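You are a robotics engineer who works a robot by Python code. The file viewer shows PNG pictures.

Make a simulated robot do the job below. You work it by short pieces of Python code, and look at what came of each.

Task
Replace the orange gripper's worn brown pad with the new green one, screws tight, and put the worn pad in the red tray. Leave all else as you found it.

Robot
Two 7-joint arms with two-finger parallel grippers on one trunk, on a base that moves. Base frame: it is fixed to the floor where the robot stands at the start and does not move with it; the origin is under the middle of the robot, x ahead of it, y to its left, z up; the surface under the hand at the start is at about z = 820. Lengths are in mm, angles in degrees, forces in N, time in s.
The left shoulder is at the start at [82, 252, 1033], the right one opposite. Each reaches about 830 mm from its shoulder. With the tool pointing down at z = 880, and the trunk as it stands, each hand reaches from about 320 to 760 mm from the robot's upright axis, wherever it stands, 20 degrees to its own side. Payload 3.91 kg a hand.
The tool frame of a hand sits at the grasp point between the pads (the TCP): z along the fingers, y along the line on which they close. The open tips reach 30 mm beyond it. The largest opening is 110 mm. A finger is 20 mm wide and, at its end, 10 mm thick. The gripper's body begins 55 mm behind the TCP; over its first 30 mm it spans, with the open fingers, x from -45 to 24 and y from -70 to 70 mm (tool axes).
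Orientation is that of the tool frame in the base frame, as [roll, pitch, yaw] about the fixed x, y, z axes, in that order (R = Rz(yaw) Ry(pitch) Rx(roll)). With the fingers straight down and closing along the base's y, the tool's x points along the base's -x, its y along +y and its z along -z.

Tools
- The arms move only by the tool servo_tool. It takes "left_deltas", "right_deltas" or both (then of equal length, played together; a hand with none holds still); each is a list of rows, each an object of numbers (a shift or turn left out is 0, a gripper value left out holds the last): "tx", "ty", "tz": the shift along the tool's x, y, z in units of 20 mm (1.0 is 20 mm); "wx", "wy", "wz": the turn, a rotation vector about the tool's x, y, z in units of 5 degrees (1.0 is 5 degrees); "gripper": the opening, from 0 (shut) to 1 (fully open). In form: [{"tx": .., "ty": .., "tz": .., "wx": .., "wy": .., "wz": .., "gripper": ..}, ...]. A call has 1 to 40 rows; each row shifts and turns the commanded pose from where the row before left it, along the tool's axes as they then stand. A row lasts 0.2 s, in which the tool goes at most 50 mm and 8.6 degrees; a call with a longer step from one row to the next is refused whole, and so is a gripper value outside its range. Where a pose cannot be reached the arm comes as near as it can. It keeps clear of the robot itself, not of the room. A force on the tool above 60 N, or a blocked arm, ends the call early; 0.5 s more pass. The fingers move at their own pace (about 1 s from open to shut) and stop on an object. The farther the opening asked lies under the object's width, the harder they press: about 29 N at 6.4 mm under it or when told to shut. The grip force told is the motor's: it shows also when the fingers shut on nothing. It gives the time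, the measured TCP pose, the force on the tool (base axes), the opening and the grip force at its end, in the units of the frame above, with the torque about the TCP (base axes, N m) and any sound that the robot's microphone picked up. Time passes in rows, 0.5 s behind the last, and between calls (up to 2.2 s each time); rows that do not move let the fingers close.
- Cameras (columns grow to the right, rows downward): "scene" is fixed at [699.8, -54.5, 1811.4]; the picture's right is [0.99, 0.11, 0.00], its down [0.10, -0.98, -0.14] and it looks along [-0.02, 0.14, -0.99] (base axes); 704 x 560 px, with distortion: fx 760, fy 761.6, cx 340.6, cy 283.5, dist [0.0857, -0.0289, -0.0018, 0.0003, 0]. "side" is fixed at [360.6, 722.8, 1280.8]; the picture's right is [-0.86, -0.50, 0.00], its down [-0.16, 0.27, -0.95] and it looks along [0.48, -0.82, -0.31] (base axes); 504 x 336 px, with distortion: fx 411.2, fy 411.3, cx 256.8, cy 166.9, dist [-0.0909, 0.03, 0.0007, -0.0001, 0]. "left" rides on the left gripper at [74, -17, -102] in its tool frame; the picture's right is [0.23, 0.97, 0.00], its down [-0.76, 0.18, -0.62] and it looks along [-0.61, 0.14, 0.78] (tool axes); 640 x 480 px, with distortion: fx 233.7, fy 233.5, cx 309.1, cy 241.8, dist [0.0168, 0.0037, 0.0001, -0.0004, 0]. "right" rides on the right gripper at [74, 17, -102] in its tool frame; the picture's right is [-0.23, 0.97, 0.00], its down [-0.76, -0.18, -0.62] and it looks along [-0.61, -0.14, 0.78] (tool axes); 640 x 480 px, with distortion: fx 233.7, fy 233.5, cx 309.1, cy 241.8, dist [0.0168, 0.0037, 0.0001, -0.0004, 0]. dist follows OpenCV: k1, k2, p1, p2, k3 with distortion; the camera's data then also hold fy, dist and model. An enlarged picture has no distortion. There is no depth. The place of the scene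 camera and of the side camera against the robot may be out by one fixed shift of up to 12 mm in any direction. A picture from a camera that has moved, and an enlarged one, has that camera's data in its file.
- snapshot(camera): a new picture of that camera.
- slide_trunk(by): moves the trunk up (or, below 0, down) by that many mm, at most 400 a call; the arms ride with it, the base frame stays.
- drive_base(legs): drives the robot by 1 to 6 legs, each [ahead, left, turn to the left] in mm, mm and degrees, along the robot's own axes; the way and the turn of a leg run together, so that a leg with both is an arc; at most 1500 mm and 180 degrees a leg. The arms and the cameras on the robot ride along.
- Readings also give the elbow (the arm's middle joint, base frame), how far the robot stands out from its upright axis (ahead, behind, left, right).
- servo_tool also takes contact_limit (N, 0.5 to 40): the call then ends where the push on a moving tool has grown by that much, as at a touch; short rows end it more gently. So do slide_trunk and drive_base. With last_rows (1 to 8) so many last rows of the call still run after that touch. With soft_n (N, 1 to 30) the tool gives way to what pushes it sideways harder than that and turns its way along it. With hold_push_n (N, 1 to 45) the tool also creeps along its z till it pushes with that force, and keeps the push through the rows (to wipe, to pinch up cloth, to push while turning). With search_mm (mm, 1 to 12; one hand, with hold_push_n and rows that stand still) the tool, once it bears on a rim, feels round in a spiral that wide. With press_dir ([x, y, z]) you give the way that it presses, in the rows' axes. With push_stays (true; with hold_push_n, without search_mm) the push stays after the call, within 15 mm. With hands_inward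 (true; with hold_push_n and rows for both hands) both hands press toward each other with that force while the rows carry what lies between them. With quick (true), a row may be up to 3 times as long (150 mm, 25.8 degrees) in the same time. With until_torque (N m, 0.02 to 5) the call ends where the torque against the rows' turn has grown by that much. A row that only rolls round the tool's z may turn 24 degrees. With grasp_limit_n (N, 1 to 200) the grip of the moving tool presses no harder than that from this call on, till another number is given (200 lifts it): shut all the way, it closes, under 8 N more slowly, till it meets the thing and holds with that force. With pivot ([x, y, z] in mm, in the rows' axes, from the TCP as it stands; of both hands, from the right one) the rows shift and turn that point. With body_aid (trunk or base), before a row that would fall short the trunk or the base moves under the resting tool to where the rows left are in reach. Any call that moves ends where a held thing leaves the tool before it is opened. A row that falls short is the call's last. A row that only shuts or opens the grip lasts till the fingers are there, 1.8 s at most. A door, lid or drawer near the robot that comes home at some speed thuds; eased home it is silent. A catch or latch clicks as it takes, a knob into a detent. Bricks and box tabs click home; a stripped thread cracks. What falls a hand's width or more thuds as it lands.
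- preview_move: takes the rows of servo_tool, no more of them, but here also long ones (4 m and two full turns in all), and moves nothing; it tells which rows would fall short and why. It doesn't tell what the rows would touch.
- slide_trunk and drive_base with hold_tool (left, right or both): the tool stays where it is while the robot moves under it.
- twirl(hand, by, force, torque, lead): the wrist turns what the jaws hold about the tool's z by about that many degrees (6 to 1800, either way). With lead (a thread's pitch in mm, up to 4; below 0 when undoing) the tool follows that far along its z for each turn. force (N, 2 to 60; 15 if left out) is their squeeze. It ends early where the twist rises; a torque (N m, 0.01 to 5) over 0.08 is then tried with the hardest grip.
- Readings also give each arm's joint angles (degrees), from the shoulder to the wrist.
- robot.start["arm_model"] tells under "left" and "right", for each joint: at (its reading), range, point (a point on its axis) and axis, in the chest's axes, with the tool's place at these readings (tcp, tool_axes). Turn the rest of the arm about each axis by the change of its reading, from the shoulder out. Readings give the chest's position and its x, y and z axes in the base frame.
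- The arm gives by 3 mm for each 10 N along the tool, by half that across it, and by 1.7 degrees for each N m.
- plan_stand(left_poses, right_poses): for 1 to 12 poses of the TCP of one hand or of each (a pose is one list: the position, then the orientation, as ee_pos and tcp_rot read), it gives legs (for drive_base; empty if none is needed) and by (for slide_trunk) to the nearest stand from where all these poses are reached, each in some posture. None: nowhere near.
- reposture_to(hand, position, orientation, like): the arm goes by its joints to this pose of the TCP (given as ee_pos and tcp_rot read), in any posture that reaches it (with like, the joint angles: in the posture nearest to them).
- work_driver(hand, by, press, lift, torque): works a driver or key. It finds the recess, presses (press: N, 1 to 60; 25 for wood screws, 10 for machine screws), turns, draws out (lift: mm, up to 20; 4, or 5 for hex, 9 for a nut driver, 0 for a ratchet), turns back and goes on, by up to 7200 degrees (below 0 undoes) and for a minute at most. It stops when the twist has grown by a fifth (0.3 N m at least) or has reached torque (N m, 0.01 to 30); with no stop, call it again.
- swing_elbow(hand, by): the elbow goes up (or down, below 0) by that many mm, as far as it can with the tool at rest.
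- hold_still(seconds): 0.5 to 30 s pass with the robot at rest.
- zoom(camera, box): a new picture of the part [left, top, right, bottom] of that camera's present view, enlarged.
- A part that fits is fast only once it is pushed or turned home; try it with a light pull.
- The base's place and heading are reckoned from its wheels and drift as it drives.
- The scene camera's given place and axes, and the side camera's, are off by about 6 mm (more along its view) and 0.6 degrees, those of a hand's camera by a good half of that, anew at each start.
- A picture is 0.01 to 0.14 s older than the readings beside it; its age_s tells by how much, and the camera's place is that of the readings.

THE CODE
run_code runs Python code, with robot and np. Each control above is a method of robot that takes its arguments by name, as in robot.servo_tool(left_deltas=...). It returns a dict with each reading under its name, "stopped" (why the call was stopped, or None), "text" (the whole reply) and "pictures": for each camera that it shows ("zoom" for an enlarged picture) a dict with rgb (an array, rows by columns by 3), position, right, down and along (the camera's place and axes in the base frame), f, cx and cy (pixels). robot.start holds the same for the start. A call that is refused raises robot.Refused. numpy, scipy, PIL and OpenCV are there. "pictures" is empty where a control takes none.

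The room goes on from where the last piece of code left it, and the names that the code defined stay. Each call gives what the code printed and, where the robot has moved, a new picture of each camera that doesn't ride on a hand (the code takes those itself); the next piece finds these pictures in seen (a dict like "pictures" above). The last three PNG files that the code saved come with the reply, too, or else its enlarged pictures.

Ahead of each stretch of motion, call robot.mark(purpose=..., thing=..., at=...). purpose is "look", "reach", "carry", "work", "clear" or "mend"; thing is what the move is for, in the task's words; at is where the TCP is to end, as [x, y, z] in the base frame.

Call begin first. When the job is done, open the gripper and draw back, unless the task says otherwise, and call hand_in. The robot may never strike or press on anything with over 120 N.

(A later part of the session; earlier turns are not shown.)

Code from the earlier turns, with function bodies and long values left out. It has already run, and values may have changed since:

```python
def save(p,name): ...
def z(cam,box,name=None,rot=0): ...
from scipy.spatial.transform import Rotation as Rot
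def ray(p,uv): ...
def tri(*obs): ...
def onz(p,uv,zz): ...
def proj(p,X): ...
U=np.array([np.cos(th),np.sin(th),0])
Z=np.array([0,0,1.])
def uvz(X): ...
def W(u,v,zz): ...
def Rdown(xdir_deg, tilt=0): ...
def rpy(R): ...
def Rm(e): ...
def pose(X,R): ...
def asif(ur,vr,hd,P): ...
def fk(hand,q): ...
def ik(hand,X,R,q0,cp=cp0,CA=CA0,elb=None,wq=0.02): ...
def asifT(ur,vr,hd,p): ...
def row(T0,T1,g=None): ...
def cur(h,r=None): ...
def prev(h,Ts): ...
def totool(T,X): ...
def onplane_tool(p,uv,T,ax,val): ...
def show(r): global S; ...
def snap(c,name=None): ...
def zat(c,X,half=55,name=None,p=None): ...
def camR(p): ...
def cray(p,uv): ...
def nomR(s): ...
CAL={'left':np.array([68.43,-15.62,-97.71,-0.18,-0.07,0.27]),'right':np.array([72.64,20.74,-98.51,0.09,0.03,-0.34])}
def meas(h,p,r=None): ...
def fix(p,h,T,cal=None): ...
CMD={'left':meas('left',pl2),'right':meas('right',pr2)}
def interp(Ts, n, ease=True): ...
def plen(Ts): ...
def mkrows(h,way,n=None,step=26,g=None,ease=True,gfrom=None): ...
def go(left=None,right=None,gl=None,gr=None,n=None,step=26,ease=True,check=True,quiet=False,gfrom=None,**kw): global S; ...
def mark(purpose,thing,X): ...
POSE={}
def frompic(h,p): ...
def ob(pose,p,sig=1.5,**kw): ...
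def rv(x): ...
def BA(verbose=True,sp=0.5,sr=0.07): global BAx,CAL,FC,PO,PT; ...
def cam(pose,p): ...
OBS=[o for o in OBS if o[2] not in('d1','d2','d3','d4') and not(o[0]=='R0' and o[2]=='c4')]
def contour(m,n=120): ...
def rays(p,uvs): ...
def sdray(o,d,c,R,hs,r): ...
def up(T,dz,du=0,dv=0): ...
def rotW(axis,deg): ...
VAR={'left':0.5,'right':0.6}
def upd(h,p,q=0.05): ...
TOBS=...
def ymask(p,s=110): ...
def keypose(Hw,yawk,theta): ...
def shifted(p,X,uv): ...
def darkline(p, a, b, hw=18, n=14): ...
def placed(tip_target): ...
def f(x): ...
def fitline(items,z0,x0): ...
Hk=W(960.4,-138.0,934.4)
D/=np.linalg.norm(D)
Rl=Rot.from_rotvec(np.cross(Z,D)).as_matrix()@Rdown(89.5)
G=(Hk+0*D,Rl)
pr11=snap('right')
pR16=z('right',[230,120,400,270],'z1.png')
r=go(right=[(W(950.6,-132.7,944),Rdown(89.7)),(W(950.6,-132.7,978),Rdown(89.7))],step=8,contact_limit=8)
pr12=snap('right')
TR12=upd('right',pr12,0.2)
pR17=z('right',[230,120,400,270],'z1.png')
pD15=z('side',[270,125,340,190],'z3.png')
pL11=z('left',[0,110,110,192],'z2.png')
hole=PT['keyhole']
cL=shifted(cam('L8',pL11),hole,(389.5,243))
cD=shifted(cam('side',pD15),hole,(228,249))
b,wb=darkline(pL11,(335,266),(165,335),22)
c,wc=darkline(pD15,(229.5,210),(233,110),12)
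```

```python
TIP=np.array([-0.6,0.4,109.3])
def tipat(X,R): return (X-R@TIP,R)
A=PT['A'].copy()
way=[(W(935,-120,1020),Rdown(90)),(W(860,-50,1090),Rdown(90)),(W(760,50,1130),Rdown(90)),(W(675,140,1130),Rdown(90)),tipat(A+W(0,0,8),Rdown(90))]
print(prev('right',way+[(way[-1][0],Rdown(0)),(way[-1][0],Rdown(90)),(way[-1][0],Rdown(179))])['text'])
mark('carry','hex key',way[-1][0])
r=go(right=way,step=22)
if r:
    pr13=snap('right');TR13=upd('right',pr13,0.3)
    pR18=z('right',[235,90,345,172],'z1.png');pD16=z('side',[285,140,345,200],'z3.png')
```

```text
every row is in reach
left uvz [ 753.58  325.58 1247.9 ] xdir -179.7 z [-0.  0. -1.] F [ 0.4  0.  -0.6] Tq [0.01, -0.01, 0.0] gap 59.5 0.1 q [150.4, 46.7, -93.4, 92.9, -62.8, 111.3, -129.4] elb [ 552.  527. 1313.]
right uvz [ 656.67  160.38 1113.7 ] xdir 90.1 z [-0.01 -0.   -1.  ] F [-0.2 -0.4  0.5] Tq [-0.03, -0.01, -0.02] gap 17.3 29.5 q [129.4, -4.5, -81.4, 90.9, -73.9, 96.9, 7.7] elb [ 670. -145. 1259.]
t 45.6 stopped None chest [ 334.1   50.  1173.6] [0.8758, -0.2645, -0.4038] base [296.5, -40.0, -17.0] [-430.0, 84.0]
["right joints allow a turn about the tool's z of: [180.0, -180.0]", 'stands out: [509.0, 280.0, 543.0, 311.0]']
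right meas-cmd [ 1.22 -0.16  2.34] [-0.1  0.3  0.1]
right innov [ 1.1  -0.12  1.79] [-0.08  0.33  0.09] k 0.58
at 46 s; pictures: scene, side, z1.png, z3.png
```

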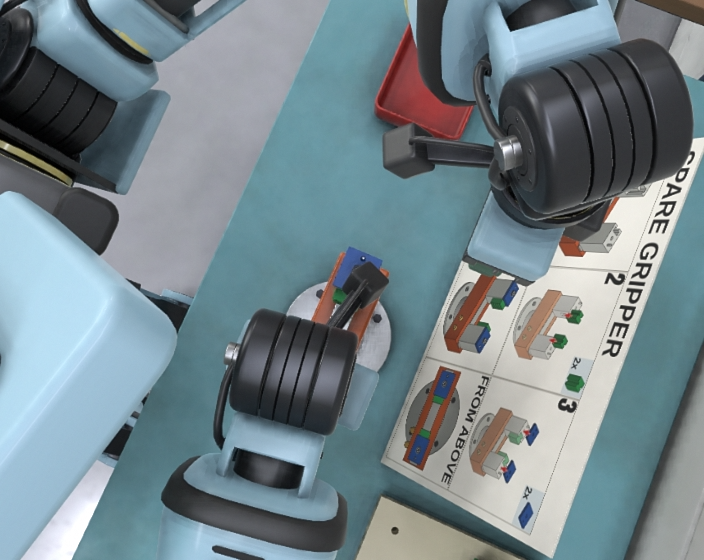

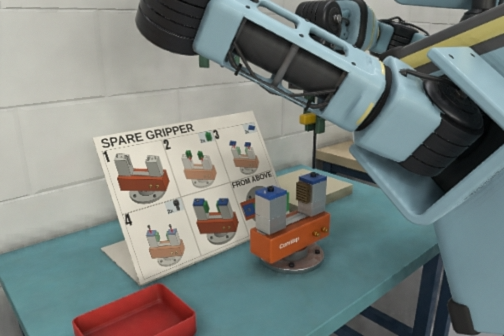

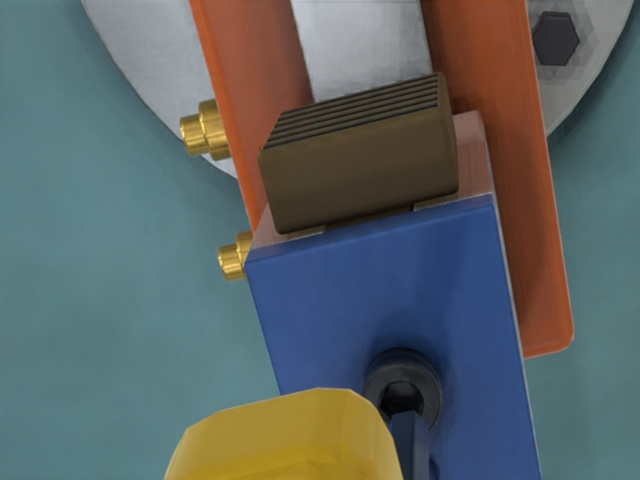

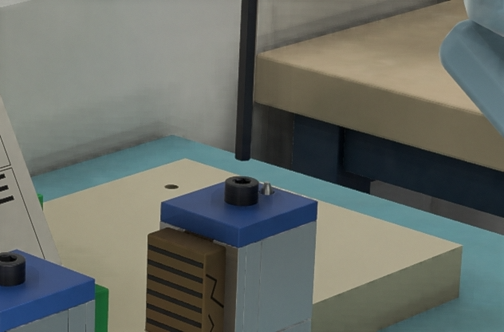

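```python
POSE['R13']=('right',TR13,1)
ob('R13',pR18,A=(402.5,401),c1=(244,264),c2=(494,205));ob('side',pD16,A=(241,181),c1=(240,229),c2=(161,203),c4=(318,201),keyhole=(171.5,187))
BA(False);A=PT['A'];print(CAL,uvz(A),uvz(PO['R13'][0]),uvz(TR13[0]))
cR=shifted(cam('R13',pR18),A,(402.5,401));cD=shifted(cam('side',pD16),A,(241,181))
tp=PO['R13'][0]+PO['R13'][1]@TIP;print('pred',uvz(tp-A),proj(cR,tp),proj(cD,tp))
c12=cam('R12',pR17);o,d=ray(c12,(289.5,139));print('tip px by earlier picture',proj(cR,PO['R13'][0]+PO['R13'][1]@totool(PO['R12'],o+d*222)))
X,e=tri((cR,(407,427)),(cD,(243,157)));print(uvz(X-A),e)
```

```text
{'left': array([ 68.52, -14.59, -98.35,   0.12,   0.08,   0.5 ]), 'right': array([ 73.23,  20.58, -98.93,  -0.05,  -0.15,  -0.3 ])} [655.5  160.37 993.72] [ 656.59  160.14 1112.5 ] [ 656.09  160.47 1112.4 ]
pred [ 1.17 -0.94  9.48] [410.13 426.81] [241.32 156.33]
tip px by earlier picture [410.48 426.61]
[ 0.57 -1.04  9.29] [0.14, 0.14]
at 46 s; pictures: none, as the robot has not moved
```

```python
mark('work','screw',CMD['right'][0]+W(-0.7,1,-12))
T=CMD['right'];tp=T[0]+T[1]@TIP
r=go(right=[tipat(tp+W(-0.7,1.0,-3.5),Rdown(90))],n=2,quiet=True)
TW0=CMD['right']
r=robot.work_driver(hand='right',by=-720,press=10,lift=5);show(r)
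pr14=snap('right','right.png');pD17=z('side',[285,140,345,200],'z3.png');pR19=z('right',[235,90,345,172],'z1.png')
```

```text
right meas-cmd [ 0.37 -0.97  0.2 ] [ 0.1 -0.1  0.1]
left uvz [ 753.46  325.64 1248.2 ] xdir -179.7 z [ 0.  0. -1.] F [0.6 0.4 0.6] Tq [0.02, 0.04, 0.0] gap 59.5 0.1 q [150.9, 46.6, -93.2, 92.6, -62.6, 111.7, -129.3] elb [ 554.  523. 1312.]
right uvz [ 654.11  160.22 1104.8 ] xdir 141.7 z [-0.    0.01 -1.  ] F [ 0.5 -0.   0.3] Tq [-0.02, 0.0, 0.03] gap 17.3 28.9 q [128.6, -4.4, -81.1, 92.1, -75.1, 96.6, -42.8] elb [ 668. -146. 1250.]
t 106.7 stopped None chest [ 334.3   50.  1171.5] [0.8737, -0.2638, -0.4088] base [296.5, -40.0, -17.0] [-425.0, 90.0]
['stands out: [509.0, 280.0, 543.0, 311.0]', 'turned: -719.0']
at 107 s; pictures: scene, side, right.png, z3.png, z1.png
```

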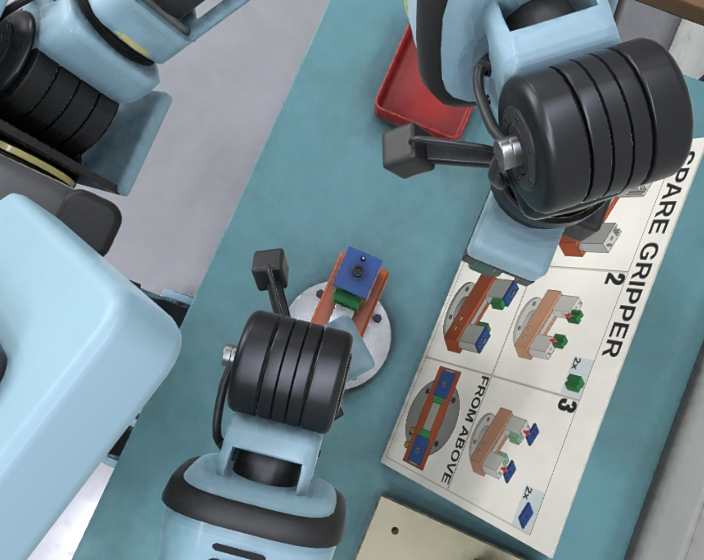

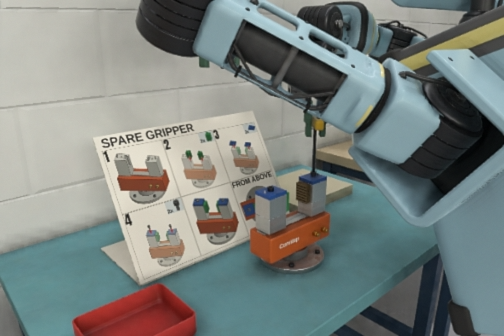

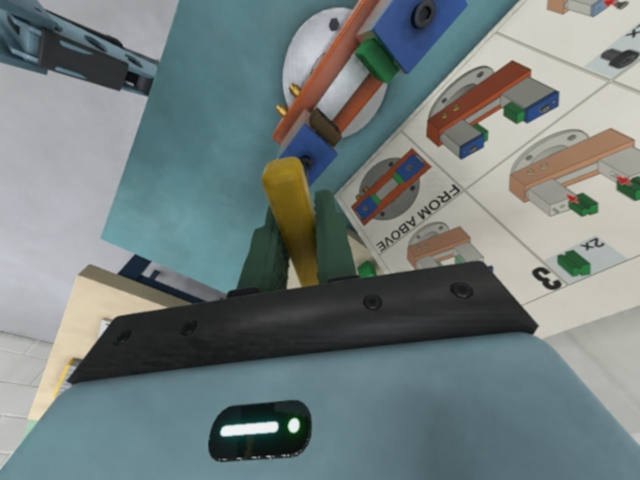

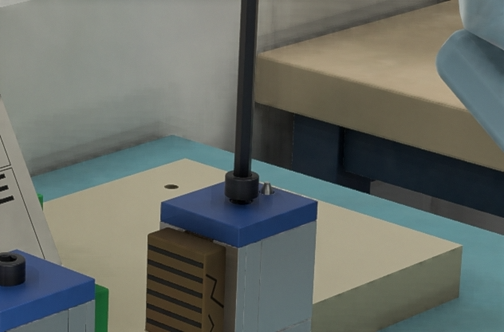

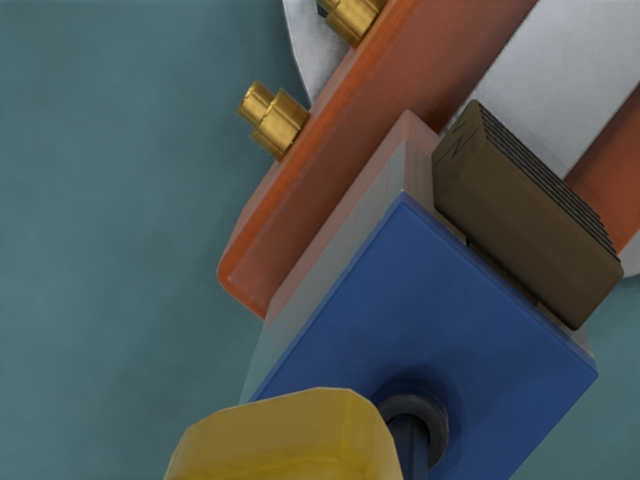

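```python
CMD['right']=meas('right',pr14);VAR['right']=0.35
T=CMD['right'];print(uvz(T[0]),uvz(T[0]+T[1]@TIP-A))
mark('clear','hex key',W(660,-110,1120))
r=go(right=[(T[0]-12*T[1][:,2],T[1]),(W(655,150,1128),T[1]),(W(657,90,1130),Rdown(150)),(W(660,-110,1120),Rdown(175))],step=20)
pr15=snap('right','right.png');TR15=upd('right',pr15,0.3)
pD18=z('side',[285,150,345,200],'z3.png');pS4=z('scene',[260,320,380,420],'z2.png')
```

```text
[ 654.65  160.62 1103.81] [-0.07  0.79  0.78]
left uvz [ 753.52  325.77 1248.  ] xdir -179.7 z [ 0.  0. -1.] F [ 0.7 -0.2  0.4] Tq [0.03, 0.02, 0.0] gap 59.5 0.1 q [151.2, 46.5, -93.6, 92.6, -62.4, 111.5, -129.4] elb [ 552.  522. 1313.]
right uvz [ 659.88 -111.92 1118.8 ] xdir 174.9 z [-0.  0. -1.] F [-0.2 -0.2 -1.1] Tq [0.02, 0.0, 0.04] gap 17.3 29.0 q [128.8, 43.1, -77.4, 124.7, -67.7, 101.8, -89.4] elb [ 609. -405. 1234.]
t 110.4 stopped None chest [ 334.3   50.1 1171.2] [0.8734, -0.2638, -0.4093] base [296.5, -40.0, -17.0] [-425.0, 90.0]
["right joints allow a turn about the tool's z of: [270.0, -80.0]", 'stands out: [509.0, 280.0, 543.0, 527.0]']
right meas-cmd [-0.12 -1.92 -1.2 ] [ 0.11  0.09 -0.1 ]
right innov [-0.29 -1.25 -0.41] [ 0.15  0.13 -0.05] k 0.65
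at 110 s; pictures: scene, side, right.png, z3.png, z2.png
```

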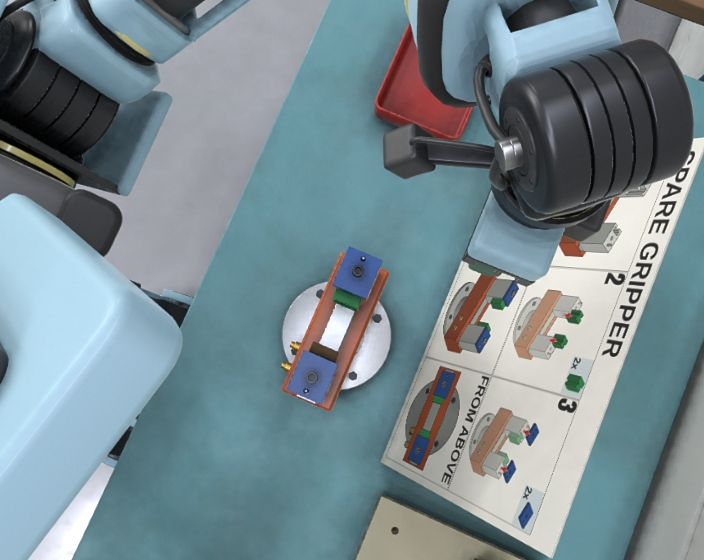

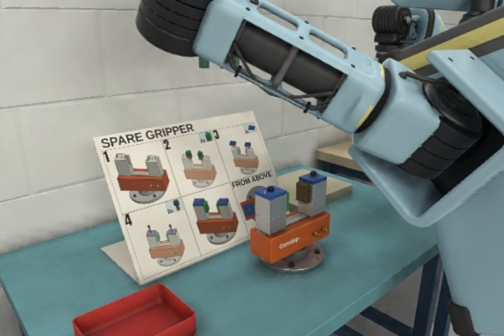

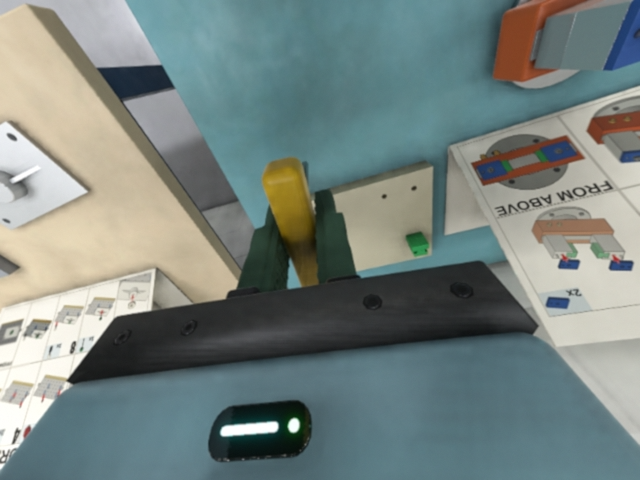

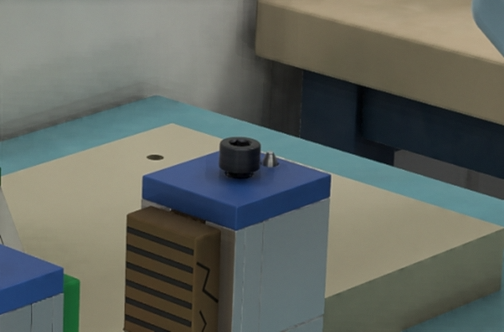

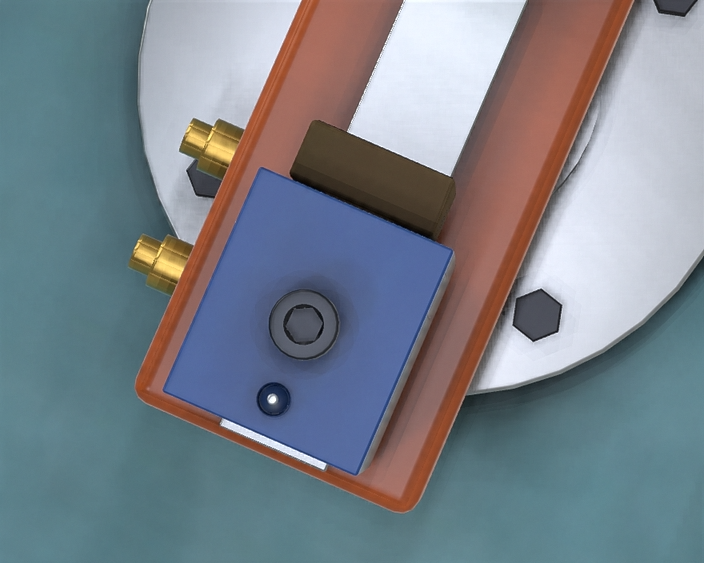

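```python
mark('reach','screw',W(655.5,160.4,1023))
r=go(left=[(W(680,200,1110),Rdown(-110)),(W(655.5,160.4,1040),Rdown(-90))],gl=26,step=28)
if r:
    pl16=snap('left','left.png');TL16=upd('left',pl16,0.4)
    pL12=z('left',[255,110,385,230],'z1.png');pD19=z('side',[285,145,345,195],'z3.png')
```

```text
left uvz [ 655.03  160.29 1040.4 ] xdir -90.0 z [ 0.    0.01 -1.  ] F [ 0.2 -0.1  0.2] Tq [0.0, -0.01, -0.01] gap 25.3 0.0 q [147.3, 31.6, -111.0, 126.9, -68.6, 72.3, -3.5] elb [ 609.  455. 1314.]
right uvz [ 660.17 -111.83 1118.6 ] xdir 174.9 z [-0.  0. -1.] F [-0.6 -0.3 -0.7] Tq [0.02, -0.02, -0.01] gap 17.3 29.1 q [129.1, 43.0, -77.2, 124.6, -67.5, 102.0, -89.3] elb [ 606. -404. 1236.]
t 113.9 stopped None chest [ 335.    49.6 1169.1] [0.8721, -0.2633, -0.4125] base [296.5, -40.0, -17.0] [-425.0, 90.0]
["left joints allow a turn about the tool's z of: [170.0, -190.0]", 'stands out: [415.0, 281.0, 473.0, 527.0]']
left meas-cmd [-0.47 -0.11  0.4 ] [ 0.3 -0.2 -0. ]
left innov [-0.57  0.29  0.47] [ 0.23 -0.21  0.03] k 0.66
at 114 s; pictures: scene, side, left.png, z1.png, z3.png
```

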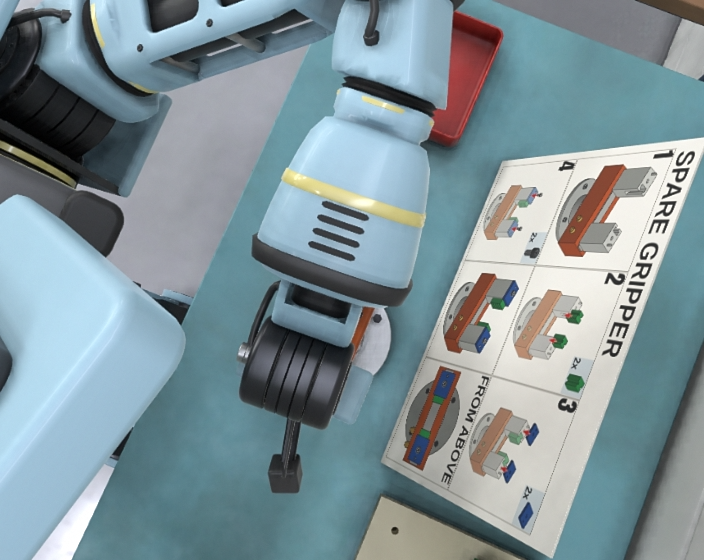

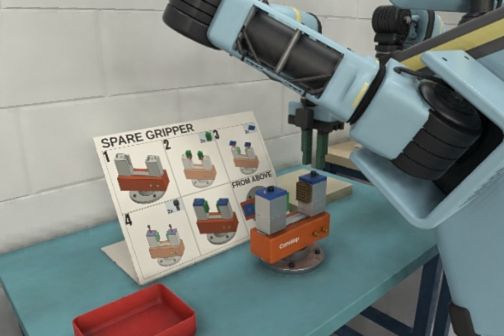

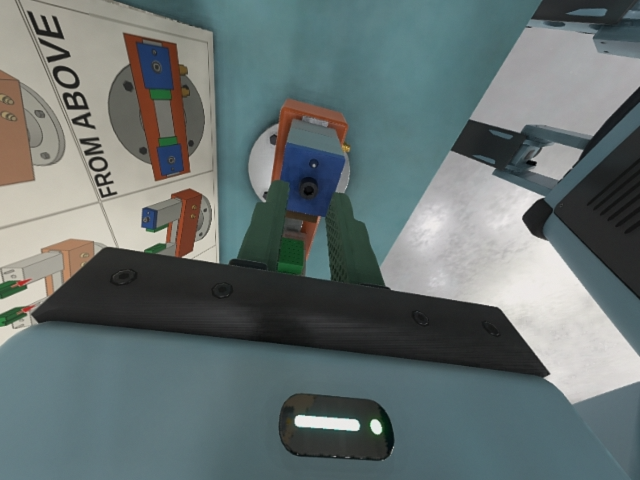

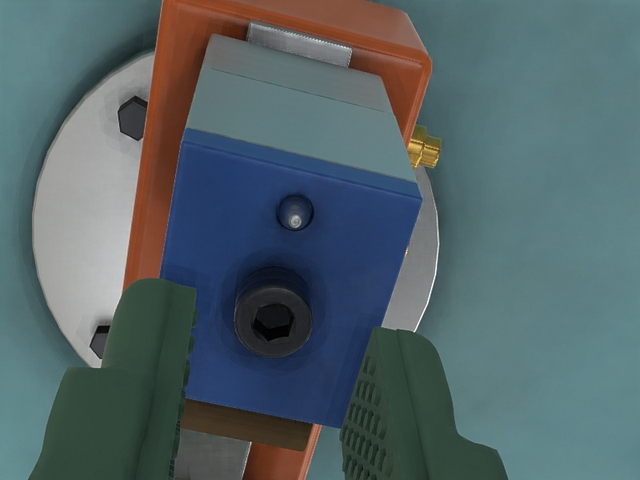

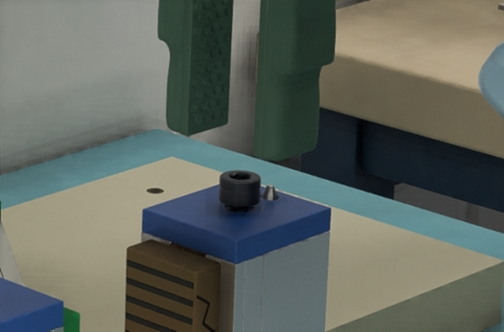

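```python
POSE['L16']=('left',TL16,1)
ob('L16',pL12,A2=(273,322),c3=(181,142),c4=(422,198),pinA=(296,221));ob('side',pD19,A2=(240,177),pinA=(270,186),c1=(236,238),c2=(143,210),c4=(331,207));ob('scene',pS4,A2=(304,324))
TOBS+=[('L16',pL12,(196,288),'L16',np.array([10,-12.65,30.]),0.5),('L16',pL12,(373,327),'L16',np.array([10,12.65,30.]),0.5),
       ('side',pD19,(189,136),'L16',np.array([-10,-12.65,30.]),0.5),('side',pD19,(228,125),'L16',np.array([10,-12.65,30.]),0.5)]
BA();print(uvz(PO['L16'][0]),uvz(TL16[0]))
print('A2 in tool',totool(PO['L16'],PT['A2']))
```

```text
cal {'left': array([ 68.7 , -14.57, -98.39,   0.13,   0.08,   0.47]), 'right': array([ 73.25,  20.51, -99.02,  -0.06,  -0.15,  -0.31])} sd [0.44 0.34 0.58 0.09 0.11 0.09 0.32 0.31 0.4  0.07 0.07 0.08]
scene [  6.61   3.39 -12.14  -0.13   0.08  -0.3 ] side [-5.9   5.01 -5.7  -0.02 -0.09  0.67] drift [-2.04 -3.52  0.33]
A [655.38 160.2  994.11] [0.39 0.39 0.57]
A2 [655.37 160.06 996.85] [0.4  0.42 0.62]
B [656.34 283.92 994.78] [0.6  0.69 0.96]
bFL [982.49  61.68 848.75] [2.78 0.64 3.64]
bFR [ 980.17 -177.5   849.6 ] [0.37 0.45 0.67]
bNL [782.58  62.87 849.22] [0.46 0.43 0.89]
bNR [ 780.78 -176.44  848.5 ] [0.55 0.51 0.8 ]
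c1 [635.86 183.78 986.35] [0.4  0.41 0.57]
c2 [675.28 183.46 986.21] [0.39 0.4  0.56]
c3 [675.03 138.42 986.56] [0.37 0.38 0.6 ]
c4 [635.62 138.43 986.35] [0.38 0.39 0.51]
h1 [812.38  32.78 849.22] [0.44 0.41 0.77]
h2 [811.84 -17.08 849.42] [0.38 0.37 0.55]
keyhole [ 950.57 -132.7   849.62] [0.37 0.37 0.65]
ktip [ 590.33 -120.36  826.46] [1.   0.57 1.24]
pinA [655.1  145.12 990.61] [0.39 0.41 0.6 ]
shB [768.14  97.97 825.16] [0.54 0.47 1.12]
shT [ 917.79   97.47 1083.94] [1.06 1.15 1.34]
tip12 [ 950.88 -132.5   868.93] [0.46 0.66 1.  ]
  big side ktip (389, 233) [ 0.46 -4.13]
  big side ktip (374, 251) [1.05 3.32]
  big side bFR (219, 203) [19.23 -0.54]
tool res [(0.1, 0.1), (0.2, 0.5), (-0.2, -0.2), (-0.6, 0.7), (-0.1, -0.4), (0.5, 0.4), (-0.3, -0.1), (-0.3, -0.4), (0.4, -0.4), (-0.6, -0.3), (0.4, -0.1), (-1.2, -0.5), (0.3, -0.2), (0.8, 0.2), (-0.4, -0.1), (-0.4, 0.3), (0.8, 0.1), (-0.6, -0.5), (-0.0, 0.0), (0.7, -0.5)]
pose {'L0': [-0.18, -0.12, -0.02, -0.01, 0.0, -0.01], 'R0': [0.24, -0.07, 0.27, -0.0, -0.05, -0.02], 'L1': [0.14, 0.27, -0.12, 0.06, -0.01, 0.04], 'R1': [-0.2, -0.09, -0.06, -0.01, 0.04, -0.02], 'L2': [0.02, -0.14, -0.07, -0.0, 0.0, 0.0], 'R2': [-0.13, 0.27, 0.18, 0.04, 0.02, 0.03], 'R3': [-0.25, 0.18, -0.29, 0.0, 0.01, -0.02], 'R4': [0.12, 0.06, 0.13, 0.02, 0.01, 0.04], 'R5': [-0.06, -0.08, 0.42, -0.01, 0.01, -0.02], 'L5': [-0.3, 0.08, 0.05, -0.01, 0.03, -0.05], 'R6': [0.3, -0.03, -0.22, -0.0, -0.02, 0.0], 'R7': [0.0, -0.0, -0.0, -0.0, 0.0, -0.0], 'R8': [-0.06, -0.0, -0.04, -0.0, 0.0, 0.0], 'L8': [0.03, -0.14, 0.12, -0.04, -0.01, -0.01], 'R10': [0.0, 0.0, 0.0, -0.0, 0.0, -0.0], 'R12': [-0.06, 0.19, -0.07, 0.01, 0.0, 0.0], 'R13': [0.19, -0.66, 0.16, -0.02, -0.01, -0.0], 'L16': [0.22, 0.17, -0.41, 0.0, -0.0, 0.01]}
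[ 655.28  160.82 1039.91] [ 655.12  160.59 1040.31]
A2 in tool [ 0.88  0.01 43.05]
at 114 s; pictures: none, as the robot has not moved
```

```python
OBS=[o for o in OBS if not(o[0]=='side' and o[3]==(219,203))]
off=TL16[0]-PO['L16'][0]
A2=PT['A2']+off
TS=(A2+W(0,0,25.7),Rdown(-90))
mark('reach','screw',TS[0])
r=go(left=[TS],gl=22,step=6,contact_limit=4,quiet=True)
print(r['stopped'],r['left_contact_force'])
pD20=z('side',[285,145,345,195],'z2.png')
if r['stopped'] is None:
    mark('work','screw',TS[0]+W(0,0,6))
    r=robot.twirl(hand='left',by=-1800,force=15,lead=-1.25);show(r)
pl17=snap('left');pL13=z('left',[255,130,385,250],'z1.png');pD21=z('side',[285,145,345,195],'z3.png')
```

```text
left meas-cmd [-1.01 -0.94 -0.06] [-0.   0.4  0.2]
None [0.0, -0.1, 0.1]
left uvz [ 655.28  159.11 1031.8 ] xdir 77.9 z [ 0.  0. -1.] F [-0.1 -0.9 -0.1] Tq [-0.04, 0.02, -0.03] gap 11.9 14.1 q [118.1, 34.1, -81.3, 127.3, -81.4, 96.9, 171.4] elb [ 645.  466. 1179.]
right uvz [ 660.26 -111.8  1118.4 ] xdir 174.9 z [-0.  0. -1.] F [ 0.2 -0.4 -0.2] Tq [0.03, -0.03, 0.0] gap 17.3 29.1 q [129.5, 43.0, -76.9, 124.5, -67.2, 102.2, -89.2] elb [ 611. -406. 1234.]
t 182.1 stopped it has come off its thread and is still held chest [ 337.4   49.  1166.9] [0.8703, -0.2628, -0.4165] base [296.5, -40.0, -17.0] [-423.0, 91.0]
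['stands out: [426.0, 282.0, 480.0, 527.0]', 'fingers rolled: -1070.0', 'strokes: 7', 'stopped: it has come off its thread and is still held']
at 182 s; pictures: scene, side, z2.png, z1.png, z3.png
```

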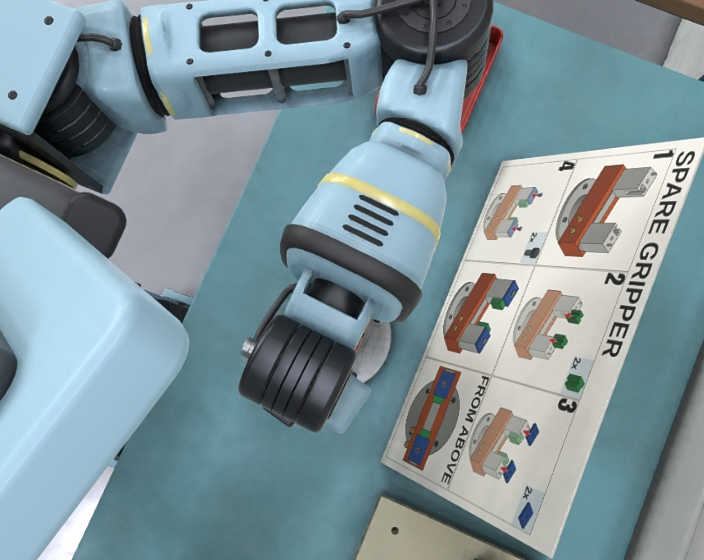

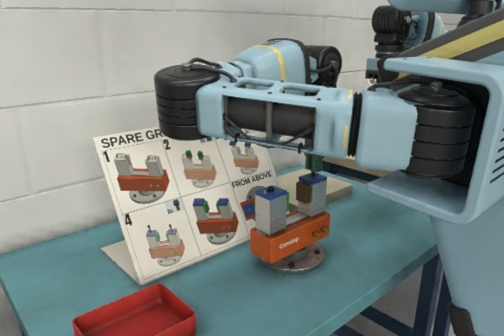

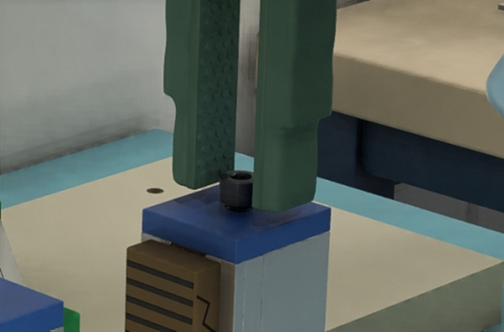

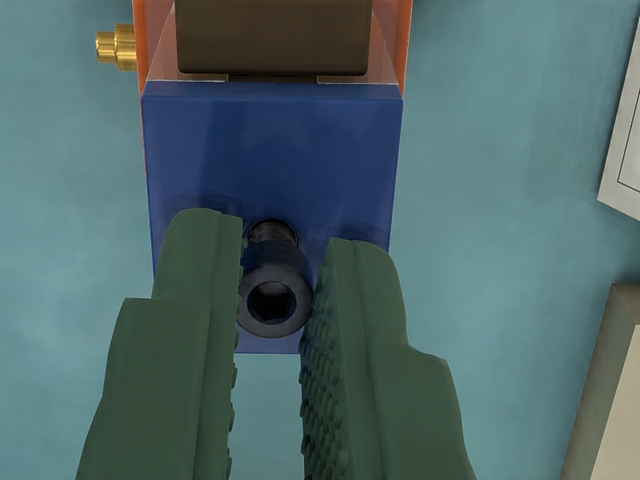

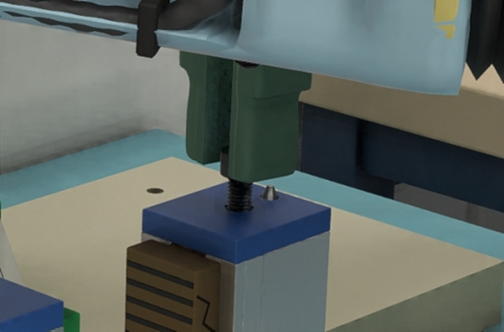

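```python
CMD['left']=meas('left',pl17);VAR['left']=0.35
T=CMD['left'];print(uvz(T[0]))
mark('clear','screw',T[0]-W(0,0,4.5))
r=go(left=[up(T,-4.8)],n=3,contact_limit=2.5,quiet=True);print(r['stopped'],r['left_contact_force'])
r=robot.servo_tool(left_deltas=[dict(gripper=30/110),{}])
mark('reach','blue cap',W(655.4,161,1010))
r=go(left=[(W(655.4,161,1024),Rdown(0))],gl=62,step=32)
pl18=snap('left');TL18=upd('left',pl18,0.3)
pL14=z('left',[225,115,405,250],'z1.png');pD22=z('side',[280,145,350,200],'z3.png')
```

```text
[ 654.5   160.08 1031.34]
left meas-cmd [-0.08  0.13  1.06] [ 0.08 -0.03 -0.4 ]
None [-0.8, 0.8, -0.6]
left uvz [ 655.51  160.75 1025.9 ] xdir -0.1 z [ 0. -0. -1.] F [-0.7  0.4  0.2] Tq [0.02, 0.02, -0.03] gap 61.9 0.1 q [114.4, 34.2, -79.6, 127.4, -83.7, 98.2, 93.4] elb [ 644.  466. 1168.]
right uvz [ 660.07 -111.86 1118.6 ] xdir 174.9 z [-0.  0. -1.] F [ 1.  -0.2 -1. ] Tq [0.02, 0.02, -0.03] gap 17.3 29.2 q [129.0, 43.0, -77.2, 124.6, -67.6, 102.0, -89.3] elb [ 610. -406. 1236.]
t 186.5 stopped None chest [ 335.8   50.5 1169.7] [0.8724, -0.2634, -0.4118] base [296.5, -40.0, -17.0] [-423.0, 91.0]
["left joints allow a turn about the tool's z of: [260.0, -80.0]", 'stands out: [460.0, 281.0, 481.0, 527.0]']
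left meas-cmd [ 0.11 -0.25  1.9 ] [-0.  -0.1 -0.1]
left innov [-0.36  0.34  1.39] [ 0.   -0.09 -0.11] k 0.65
at 186 s; pictures: scene, side, z1.png, z3.png
```

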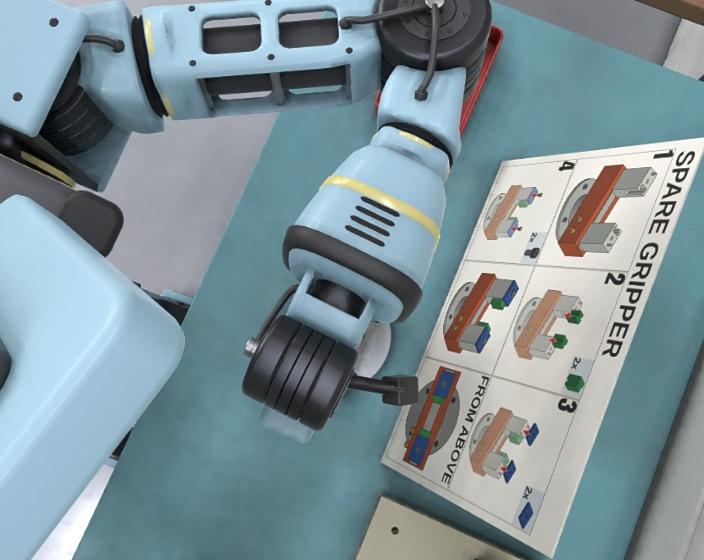

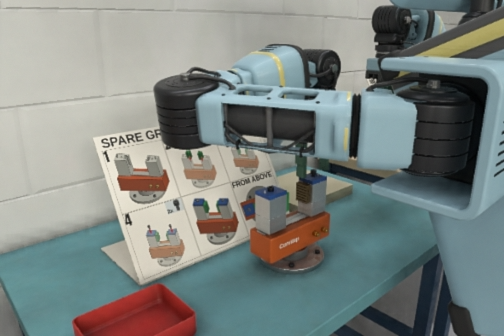

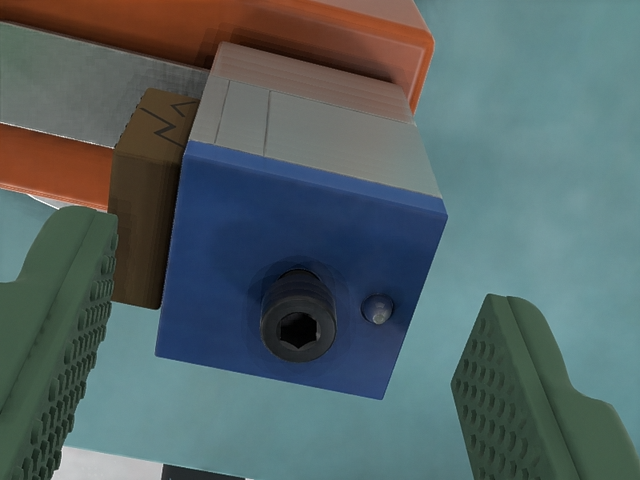

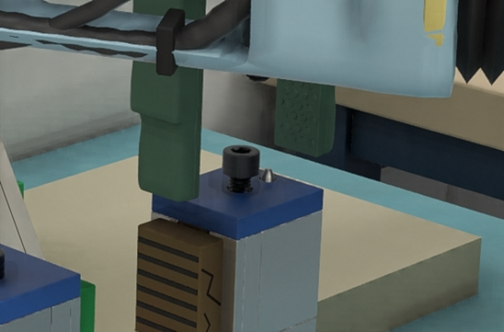

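```python
POSE['L18']=('left',TL18,1)
ob('L18',pL14,c2=(184,155),c3=(447,216),c4=(383,400),c1=(156,356),A3=(298,331),pinA=(379,316));ob('side',pD22,A3=(241,151),c1=(237,219),c4=(324,189))
TOBS+=[('L18',pL14,(117,216),'L18',np.array([10,-30.95,30.]),0.6),('L18',pL14,(488,293),'L18',np.array([10,30.95,30.]),0.6),('L18',pL14,(451,384),'L18',np.array([-10,30.95,30.]),0.6)]
BA(False);print(CAL['left'],uvz(PO['L18'][0]),uvz(TL18[0]))
for k in ('c1','c2','c3','c4','A3','pinA'): print(k,uvz(PT[k]),totool(PO['L18'],PT[k]))
c=cam('L18',pL14)
def onu(p,uv,uu):
    o,d=ray(p,uv);return o+d*(uu-o@U)/(d@U)
print('cap underside',uvz(onu(c,(188,141),675.2)),uvz(onu(c,(442,199),675.2)),'split',uvz(onu(c,(416,126),675.2)),'lines',uvz(onu(c,(216,144),675.2)),uvz(onu(c,(265,155),675.2)),uvz(onu(c,(270,92),675.2)))
print('pad side',[uvz(onu(c,uv,669.5)) for uv in [(110,149),(147,88),(200,97),(181,165)]])
```

```text
[ 68.73 -14.56 -98.28   0.13   0.08   0.48] [ 655.96  160.93 1024.69] [ 655.16  161.22 1024.9 ]
c1 [635.59 183.86 986.46] [-20.45 -22.9   38.2 ]
c2 [674.99 183.59 986.37] [ 18.95 -22.69  38.33]
c3 [674.71 138.48 986.82] [18.74 22.43 37.89]
c4 [635.33 138.46 986.52] [-20.64  22.5   38.14]
A3 [ 655.    160.18 1000.74] [-0.99  0.75 23.95]
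pinA [654.95 145.23 990.43] [-1.03 15.7  34.26]
cap underside [675.2  183.72 980.37] [675.2  138.82 981.11] split [675.2  138.97 940.67] lines [675.2  179.07 978.81] [675.2  170.53 978.84] [675.2  170.74 940.74]
pad side [array([669.5 , 197.05, 976.43]), array([669.5 , 196.17, 937.69]), array([669.5 , 185.09, 935.51]), array([669.5 , 184.57, 976.66])]
at 186 s; pictures: none, as the robot has not moved
```

```python
T=CMD['left']
CAPG=(T[0]+T[1]@np.array([-0.85,-0.17,14.4]),Rdown(-0.25))
mark('reach','blue cap',CAPG[0])
r=go(left=[CAPG],gl=54,step=6,contact_limit=4,quiet=True);print(r['stopped'],r['left_contact_force'])
if r['stopped'] is None:
    r=robot.servo_tool(left_deltas=[dict(gripper=0.0),{},{}],grasp_limit_n=25);show(r)
    pl19=snap('left');TL19=upd('left',pl19,0.05);CAPG=TL19
    pLcap0=z('left',[225,130,405,265],'z1.png');pD23=z('side',[280,145,350,200],'z3.png')
    if 42<r['left_finger_gap']<47:
        mark('carry','blue cap',CAPG[0]+W(0,0,28))
        r=go(left=[up(CAPG,28)],step=6,contact_limit=8)
        pl20=snap('left');TL20=upd('left',pl20,0.05)
        pLcap1=z('left',[225,130,405,265],'z2.png');pD24=z('side',[280,145,350,200],'z3.png')
```

```text
left meas-cmd [ 2.12  0.38 -0.1 ] [-0.   -0.1   0.15]
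None [0.1, 1.2, -0.1]
left uvz [ 656.42  161.87 1010.3 ] xdir -0.1 z [ 0. -0. -1.] F [-1.  -0.1  0.2] Tq [-0.02, 0.01, 0.0] gap 44.9 21.7 q [112.8, 34.5, -80.8, 128.0, -85.9, 97.3, 93.4] elb [ 643.  469. 1159.]
right uvz [ 660.17 -111.83 1118.4 ] xdir 174.9 z [-0.  0. -1.] F [ 0.1  0.1 -0.6] Tq [-0.02, 0.01, 0.0] gap 17.3 29.2 q [129.0, 43.0, -77.2, 124.7, -67.6, 102.0, -89.3] elb [ 610. -406. 1236.]
t 188.6 stopped None chest [ 335.8   50.6 1169.7] [0.8724, -0.2634, -0.4118] base [296.5, -40.0, -17.0] [-423.0, 91.0]
["left joints allow a turn about the tool's z of: [260.0, -80.0]", 'stands out: [459.0, 281.0, 482.0, 527.0]']
left innov [ 1.15  0.74 -0.47] [ 0.   -0.1   0.18] k 0.44
left uvz [ 655.75  161.66 1017.2 ] xdir -0.1 z [ 0. -0. -1.] F [-0.3  0.  -0.7] Tq [-0.03, 0.0, 0.0] gap 44.9 22.1 q [113.3, 34.4, -80.1, 127.9, -85.0, 97.9, 93.5] elb [ 645.  468. 1159.]
right uvz [ 660.39 -111.86 1118.3 ] xdir 174.9 z [-0.  0. -1.] F [ 0.9  0.3 -0.1] Tq [0.0, 0.0, -0.01] gap 17.3 29.1 q [129.0, 43.0, -77.2, 124.7, -67.6, 102.0, -89.3] elb [ 610. -406. 1236.]
t 189.9 stopped stopped in row 4 (left hand): the force on the tool changed by as much as was asked; the commanded pose now lies on the row's line, as far along as the tool got chest [ 336.    50.4 1169.8] [0.8724, -0.2634, -0.4119] base [296.5, -40.0, -17.0] [-423.0, 91.0]
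["left joints allow a turn about the tool's z of: [260.0, -80.0]", 'stands out: [459.0, 281.0, 482.0, 527.0]', "stopped in row 4 (left hand): the force on the tool changed by as much as was asked; the commanded pose now lies on the row's line, as far along as the tool got"]
left meas-cmd [  0.91  -0.06 -21.1 ] [-0.   -0.05  0.07]
left innov [ -0.28   0.   -21.11] [ 0.02 -0.05  0.08] k 0.37
at 190 s; pictures: scene, side, z1.png, z2.png, z3.png
```

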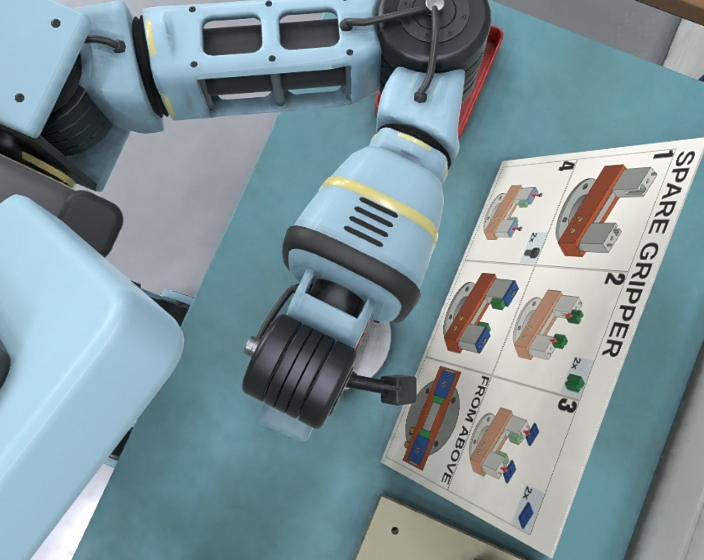

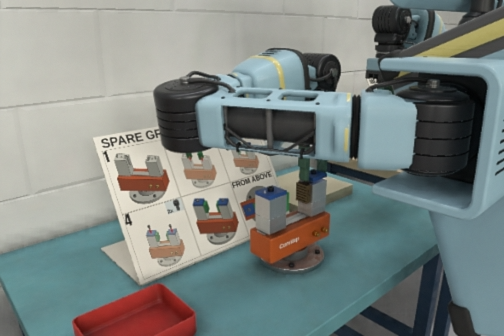

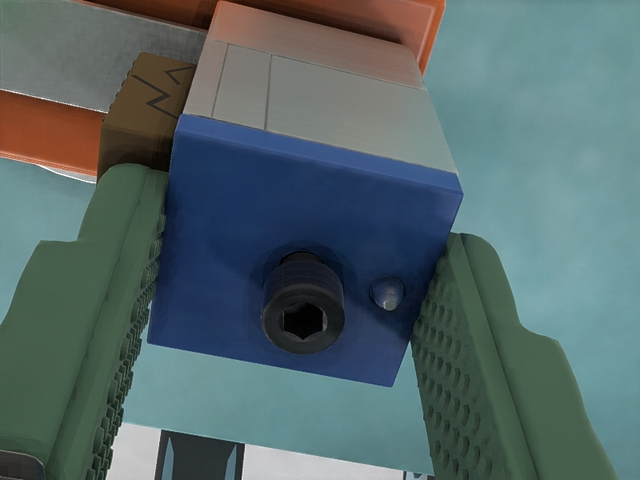

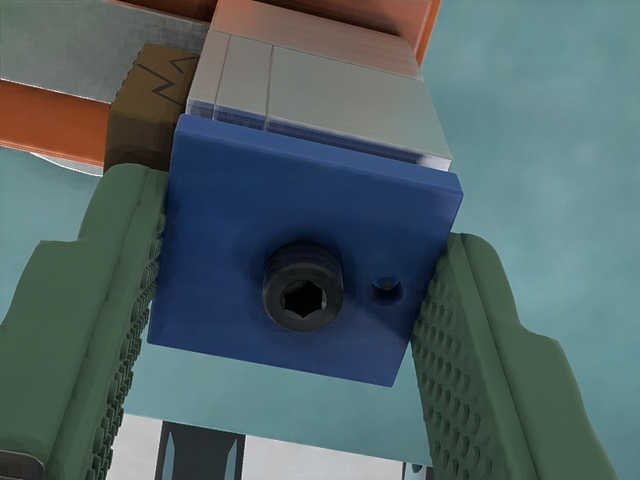

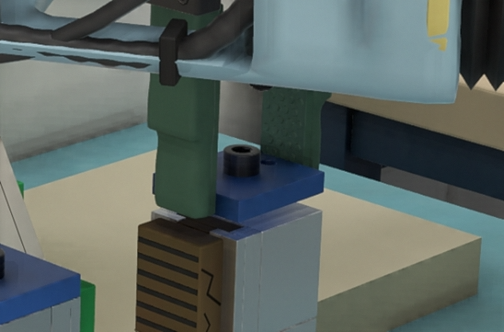

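```python
M=meas('left',pl20);CMD['left']=(np.r_[CAPG[0][:2],M[0][2]],CAPG[1]);VAR['left']=0.35
print(uvz(CMD['left'][0]))
mark('carry','blue cap',CAPG[0]+W(0,0,28))
Tb=CMD['left']
r=robot.servo_tool(left_deltas=[dict(tz=-0.025)]*4+[{},{}],contact_limit=6);show(r)
pl21=snap('left');print(uvz(meas('left',pl21)[0]))
pD25=z('side',[280,145,350,200],'z3.png')
```

```text
[ 654.84  161.72 1017.18]
left uvz [ 653.82  161.49 1017.3 ] xdir -0.1 z [ 0. -0. -1.] F [ 0.3 -0.4  0. ] Tq [0.01, 0.01, -0.04] gap 44.9 22.1 q [113.5, 34.3, -79.9, 127.8, -84.7, 98.0, 93.5] elb [ 641.  469. 1164.]
right uvz [ 660.17 -111.83 1118.4 ] xdir 174.9 z [-0.  0. -1.] F [-0.5  0.5  0.2] Tq [-0.03, -0.02, -0.01] gap 17.3 28.7 q [129.0, 43.0, -77.2, 124.7, -67.6, 102.0, -89.3] elb [ 610. -406. 1236.]
t 191.3 stopped None chest [ 335.8   50.5 1169.7] [0.8724, -0.2634, -0.4118] base [296.5, -40.0, -17.0] [-423.0, 91.0]
["left joints allow a turn about the tool's z of: [260.0, -80.0]", 'stands out: [459.0, 281.0, 482.0, 527.0]']
[ 653.38  161.92 1017.65]
at 191 s; pictures: scene, side, z3.png
```

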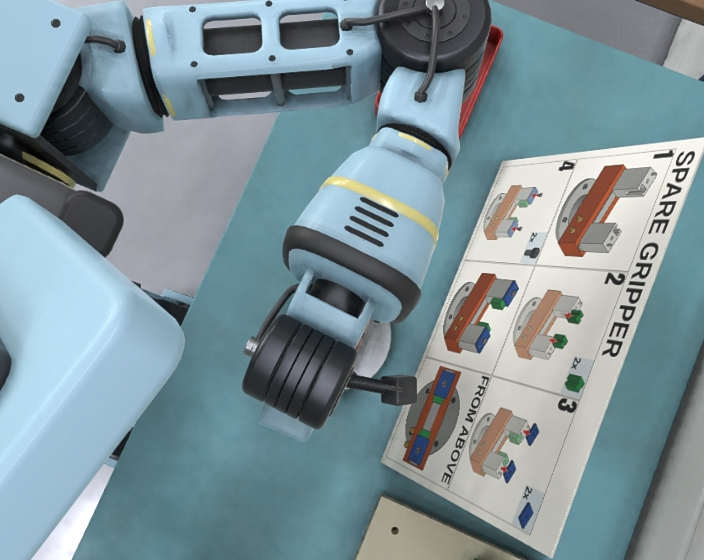

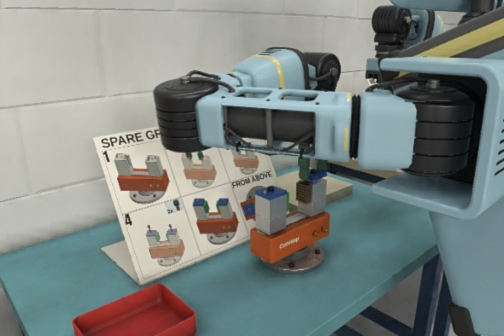

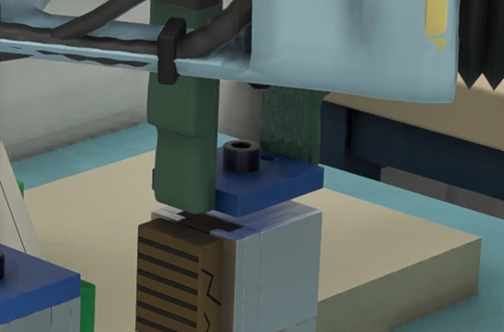

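```python
CMD['left']=up(CMD['left'],2.0);upd('left',pl21,0.1)
T=CMD['left'];Rc_=T[1]
CAPB=(W(830,-60,881),Rc_)
mark('carry','blue cap',CAPB[0])
r=go(left=[up(T,20),(W(680,128,1040),Rc_),(W(760,30,990),Rc_),(W(822,-50,920),Rc_),up(CAPB,14)],step=18)
if r and r['stopped'] is None:
    pl22=snap('left');TL22=upd('left',pl22,0.3)
    pLcap2=z('left',[225,130,405,265],'z2.png')
    r=go(left=[up(CAPB,-2)],step=3,ease=False,contact_limit=3)
    pl23=snap('left','left.png');print(uvz(meas('left',pl23)[0]))
    pLcap3=z('left',[225,130,405,265],'z1.png')
```

```text
left innov [-1.46  0.2  -1.54] [-0.01 -0.04  0.07] k 0.56
left uvz [831.03 -61.88 895.6 ] xdir -0.2 z [ 0. -0. -1.] F [ 0.5  0.1 -0.2] Tq [0.01, 0.0, -0.04] gap 44.9 22.5 q [105.1, -13.2, -90.0, 50.1, -98.3, 85.8, 63.3] elb [ 665.  201. 1110.]
right uvz [ 660.17 -111.83 1118.4 ] xdir 174.9 z [-0.  0. -1.] F [-0.2  0.1 -0.1] Tq [0.02, 0.0, 0.01] gap 17.3 29.2 q [129.0, 43.0, -77.2, 124.7, -67.6, 102.0, -89.3] elb [ 610. -406. 1236.]
t 195.9 stopped None chest [ 335.8   50.5 1169.7] [0.8724, -0.2634, -0.4118] base [296.5, -40.0, -17.0] [-423.0, 91.0]
["left joints allow a turn about the tool's z of: [230.0, -110.0]", 'stands out: [634.0, 281.0, 318.0, 527.0]']
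left meas-cmd [ 1.03 -1.88  0.6 ] [ 0.   -0.03 -0.07]
left innov [ 0.49 -1.67  0.52] [-0.02 -0.06 -0.03] k 0.59
left uvz [830.38 -58.73 880.6 ] xdir -0.1 z [ 0. -0. -1.] F [ 1.7 -0.1  0.4] Tq [0.05, -0.02, 0.0] gap 44.9 22.1 q [103.8, -13.1, -90.8, 49.7, -98.9, 84.6, 63.0] elb [ 665.  199. 1103.]
right uvz [ 660.07 -111.86 1118.4 ] xdir 174.9 z [-0.  0. -1.] F [-0.7 -0.1 -0.9] Tq [0.0, 0.01, 0.01] gap 17.3 29.0 q [129.0, 43.0, -77.2, 124.7, -67.6, 102.0, -89.3] elb [ 610. -406. 1236.]
t 198.1 stopped stopped in row 7 (left hand): the force on the tool changed by as much as was asked; the commanded pose now lies on the row's line, as far along as the tool got chest [ 335.7   50.5 1169.7] [0.8724, -0.2635, -0.4118] base [296.5, -40.0, -17.0] [-423.0, 91.0]
["left joints allow a turn about the tool's z of: [230.0, -110.0]", 'stands out: [634.0, 281.0, 318.0, 527.0]', "stopped in row 7 (left hand): the force on the tool changed by as much as was asked; the commanded pose now lies on the row's line, as far along as the tool got"]
left meas-cmd [0.38 1.27 1.6 ] [ 0.   -0.03  0.03]
[830.4  -58.62 880.47]
at 198 s; pictures: scene, side, z2.png, left.png, z1.png
```

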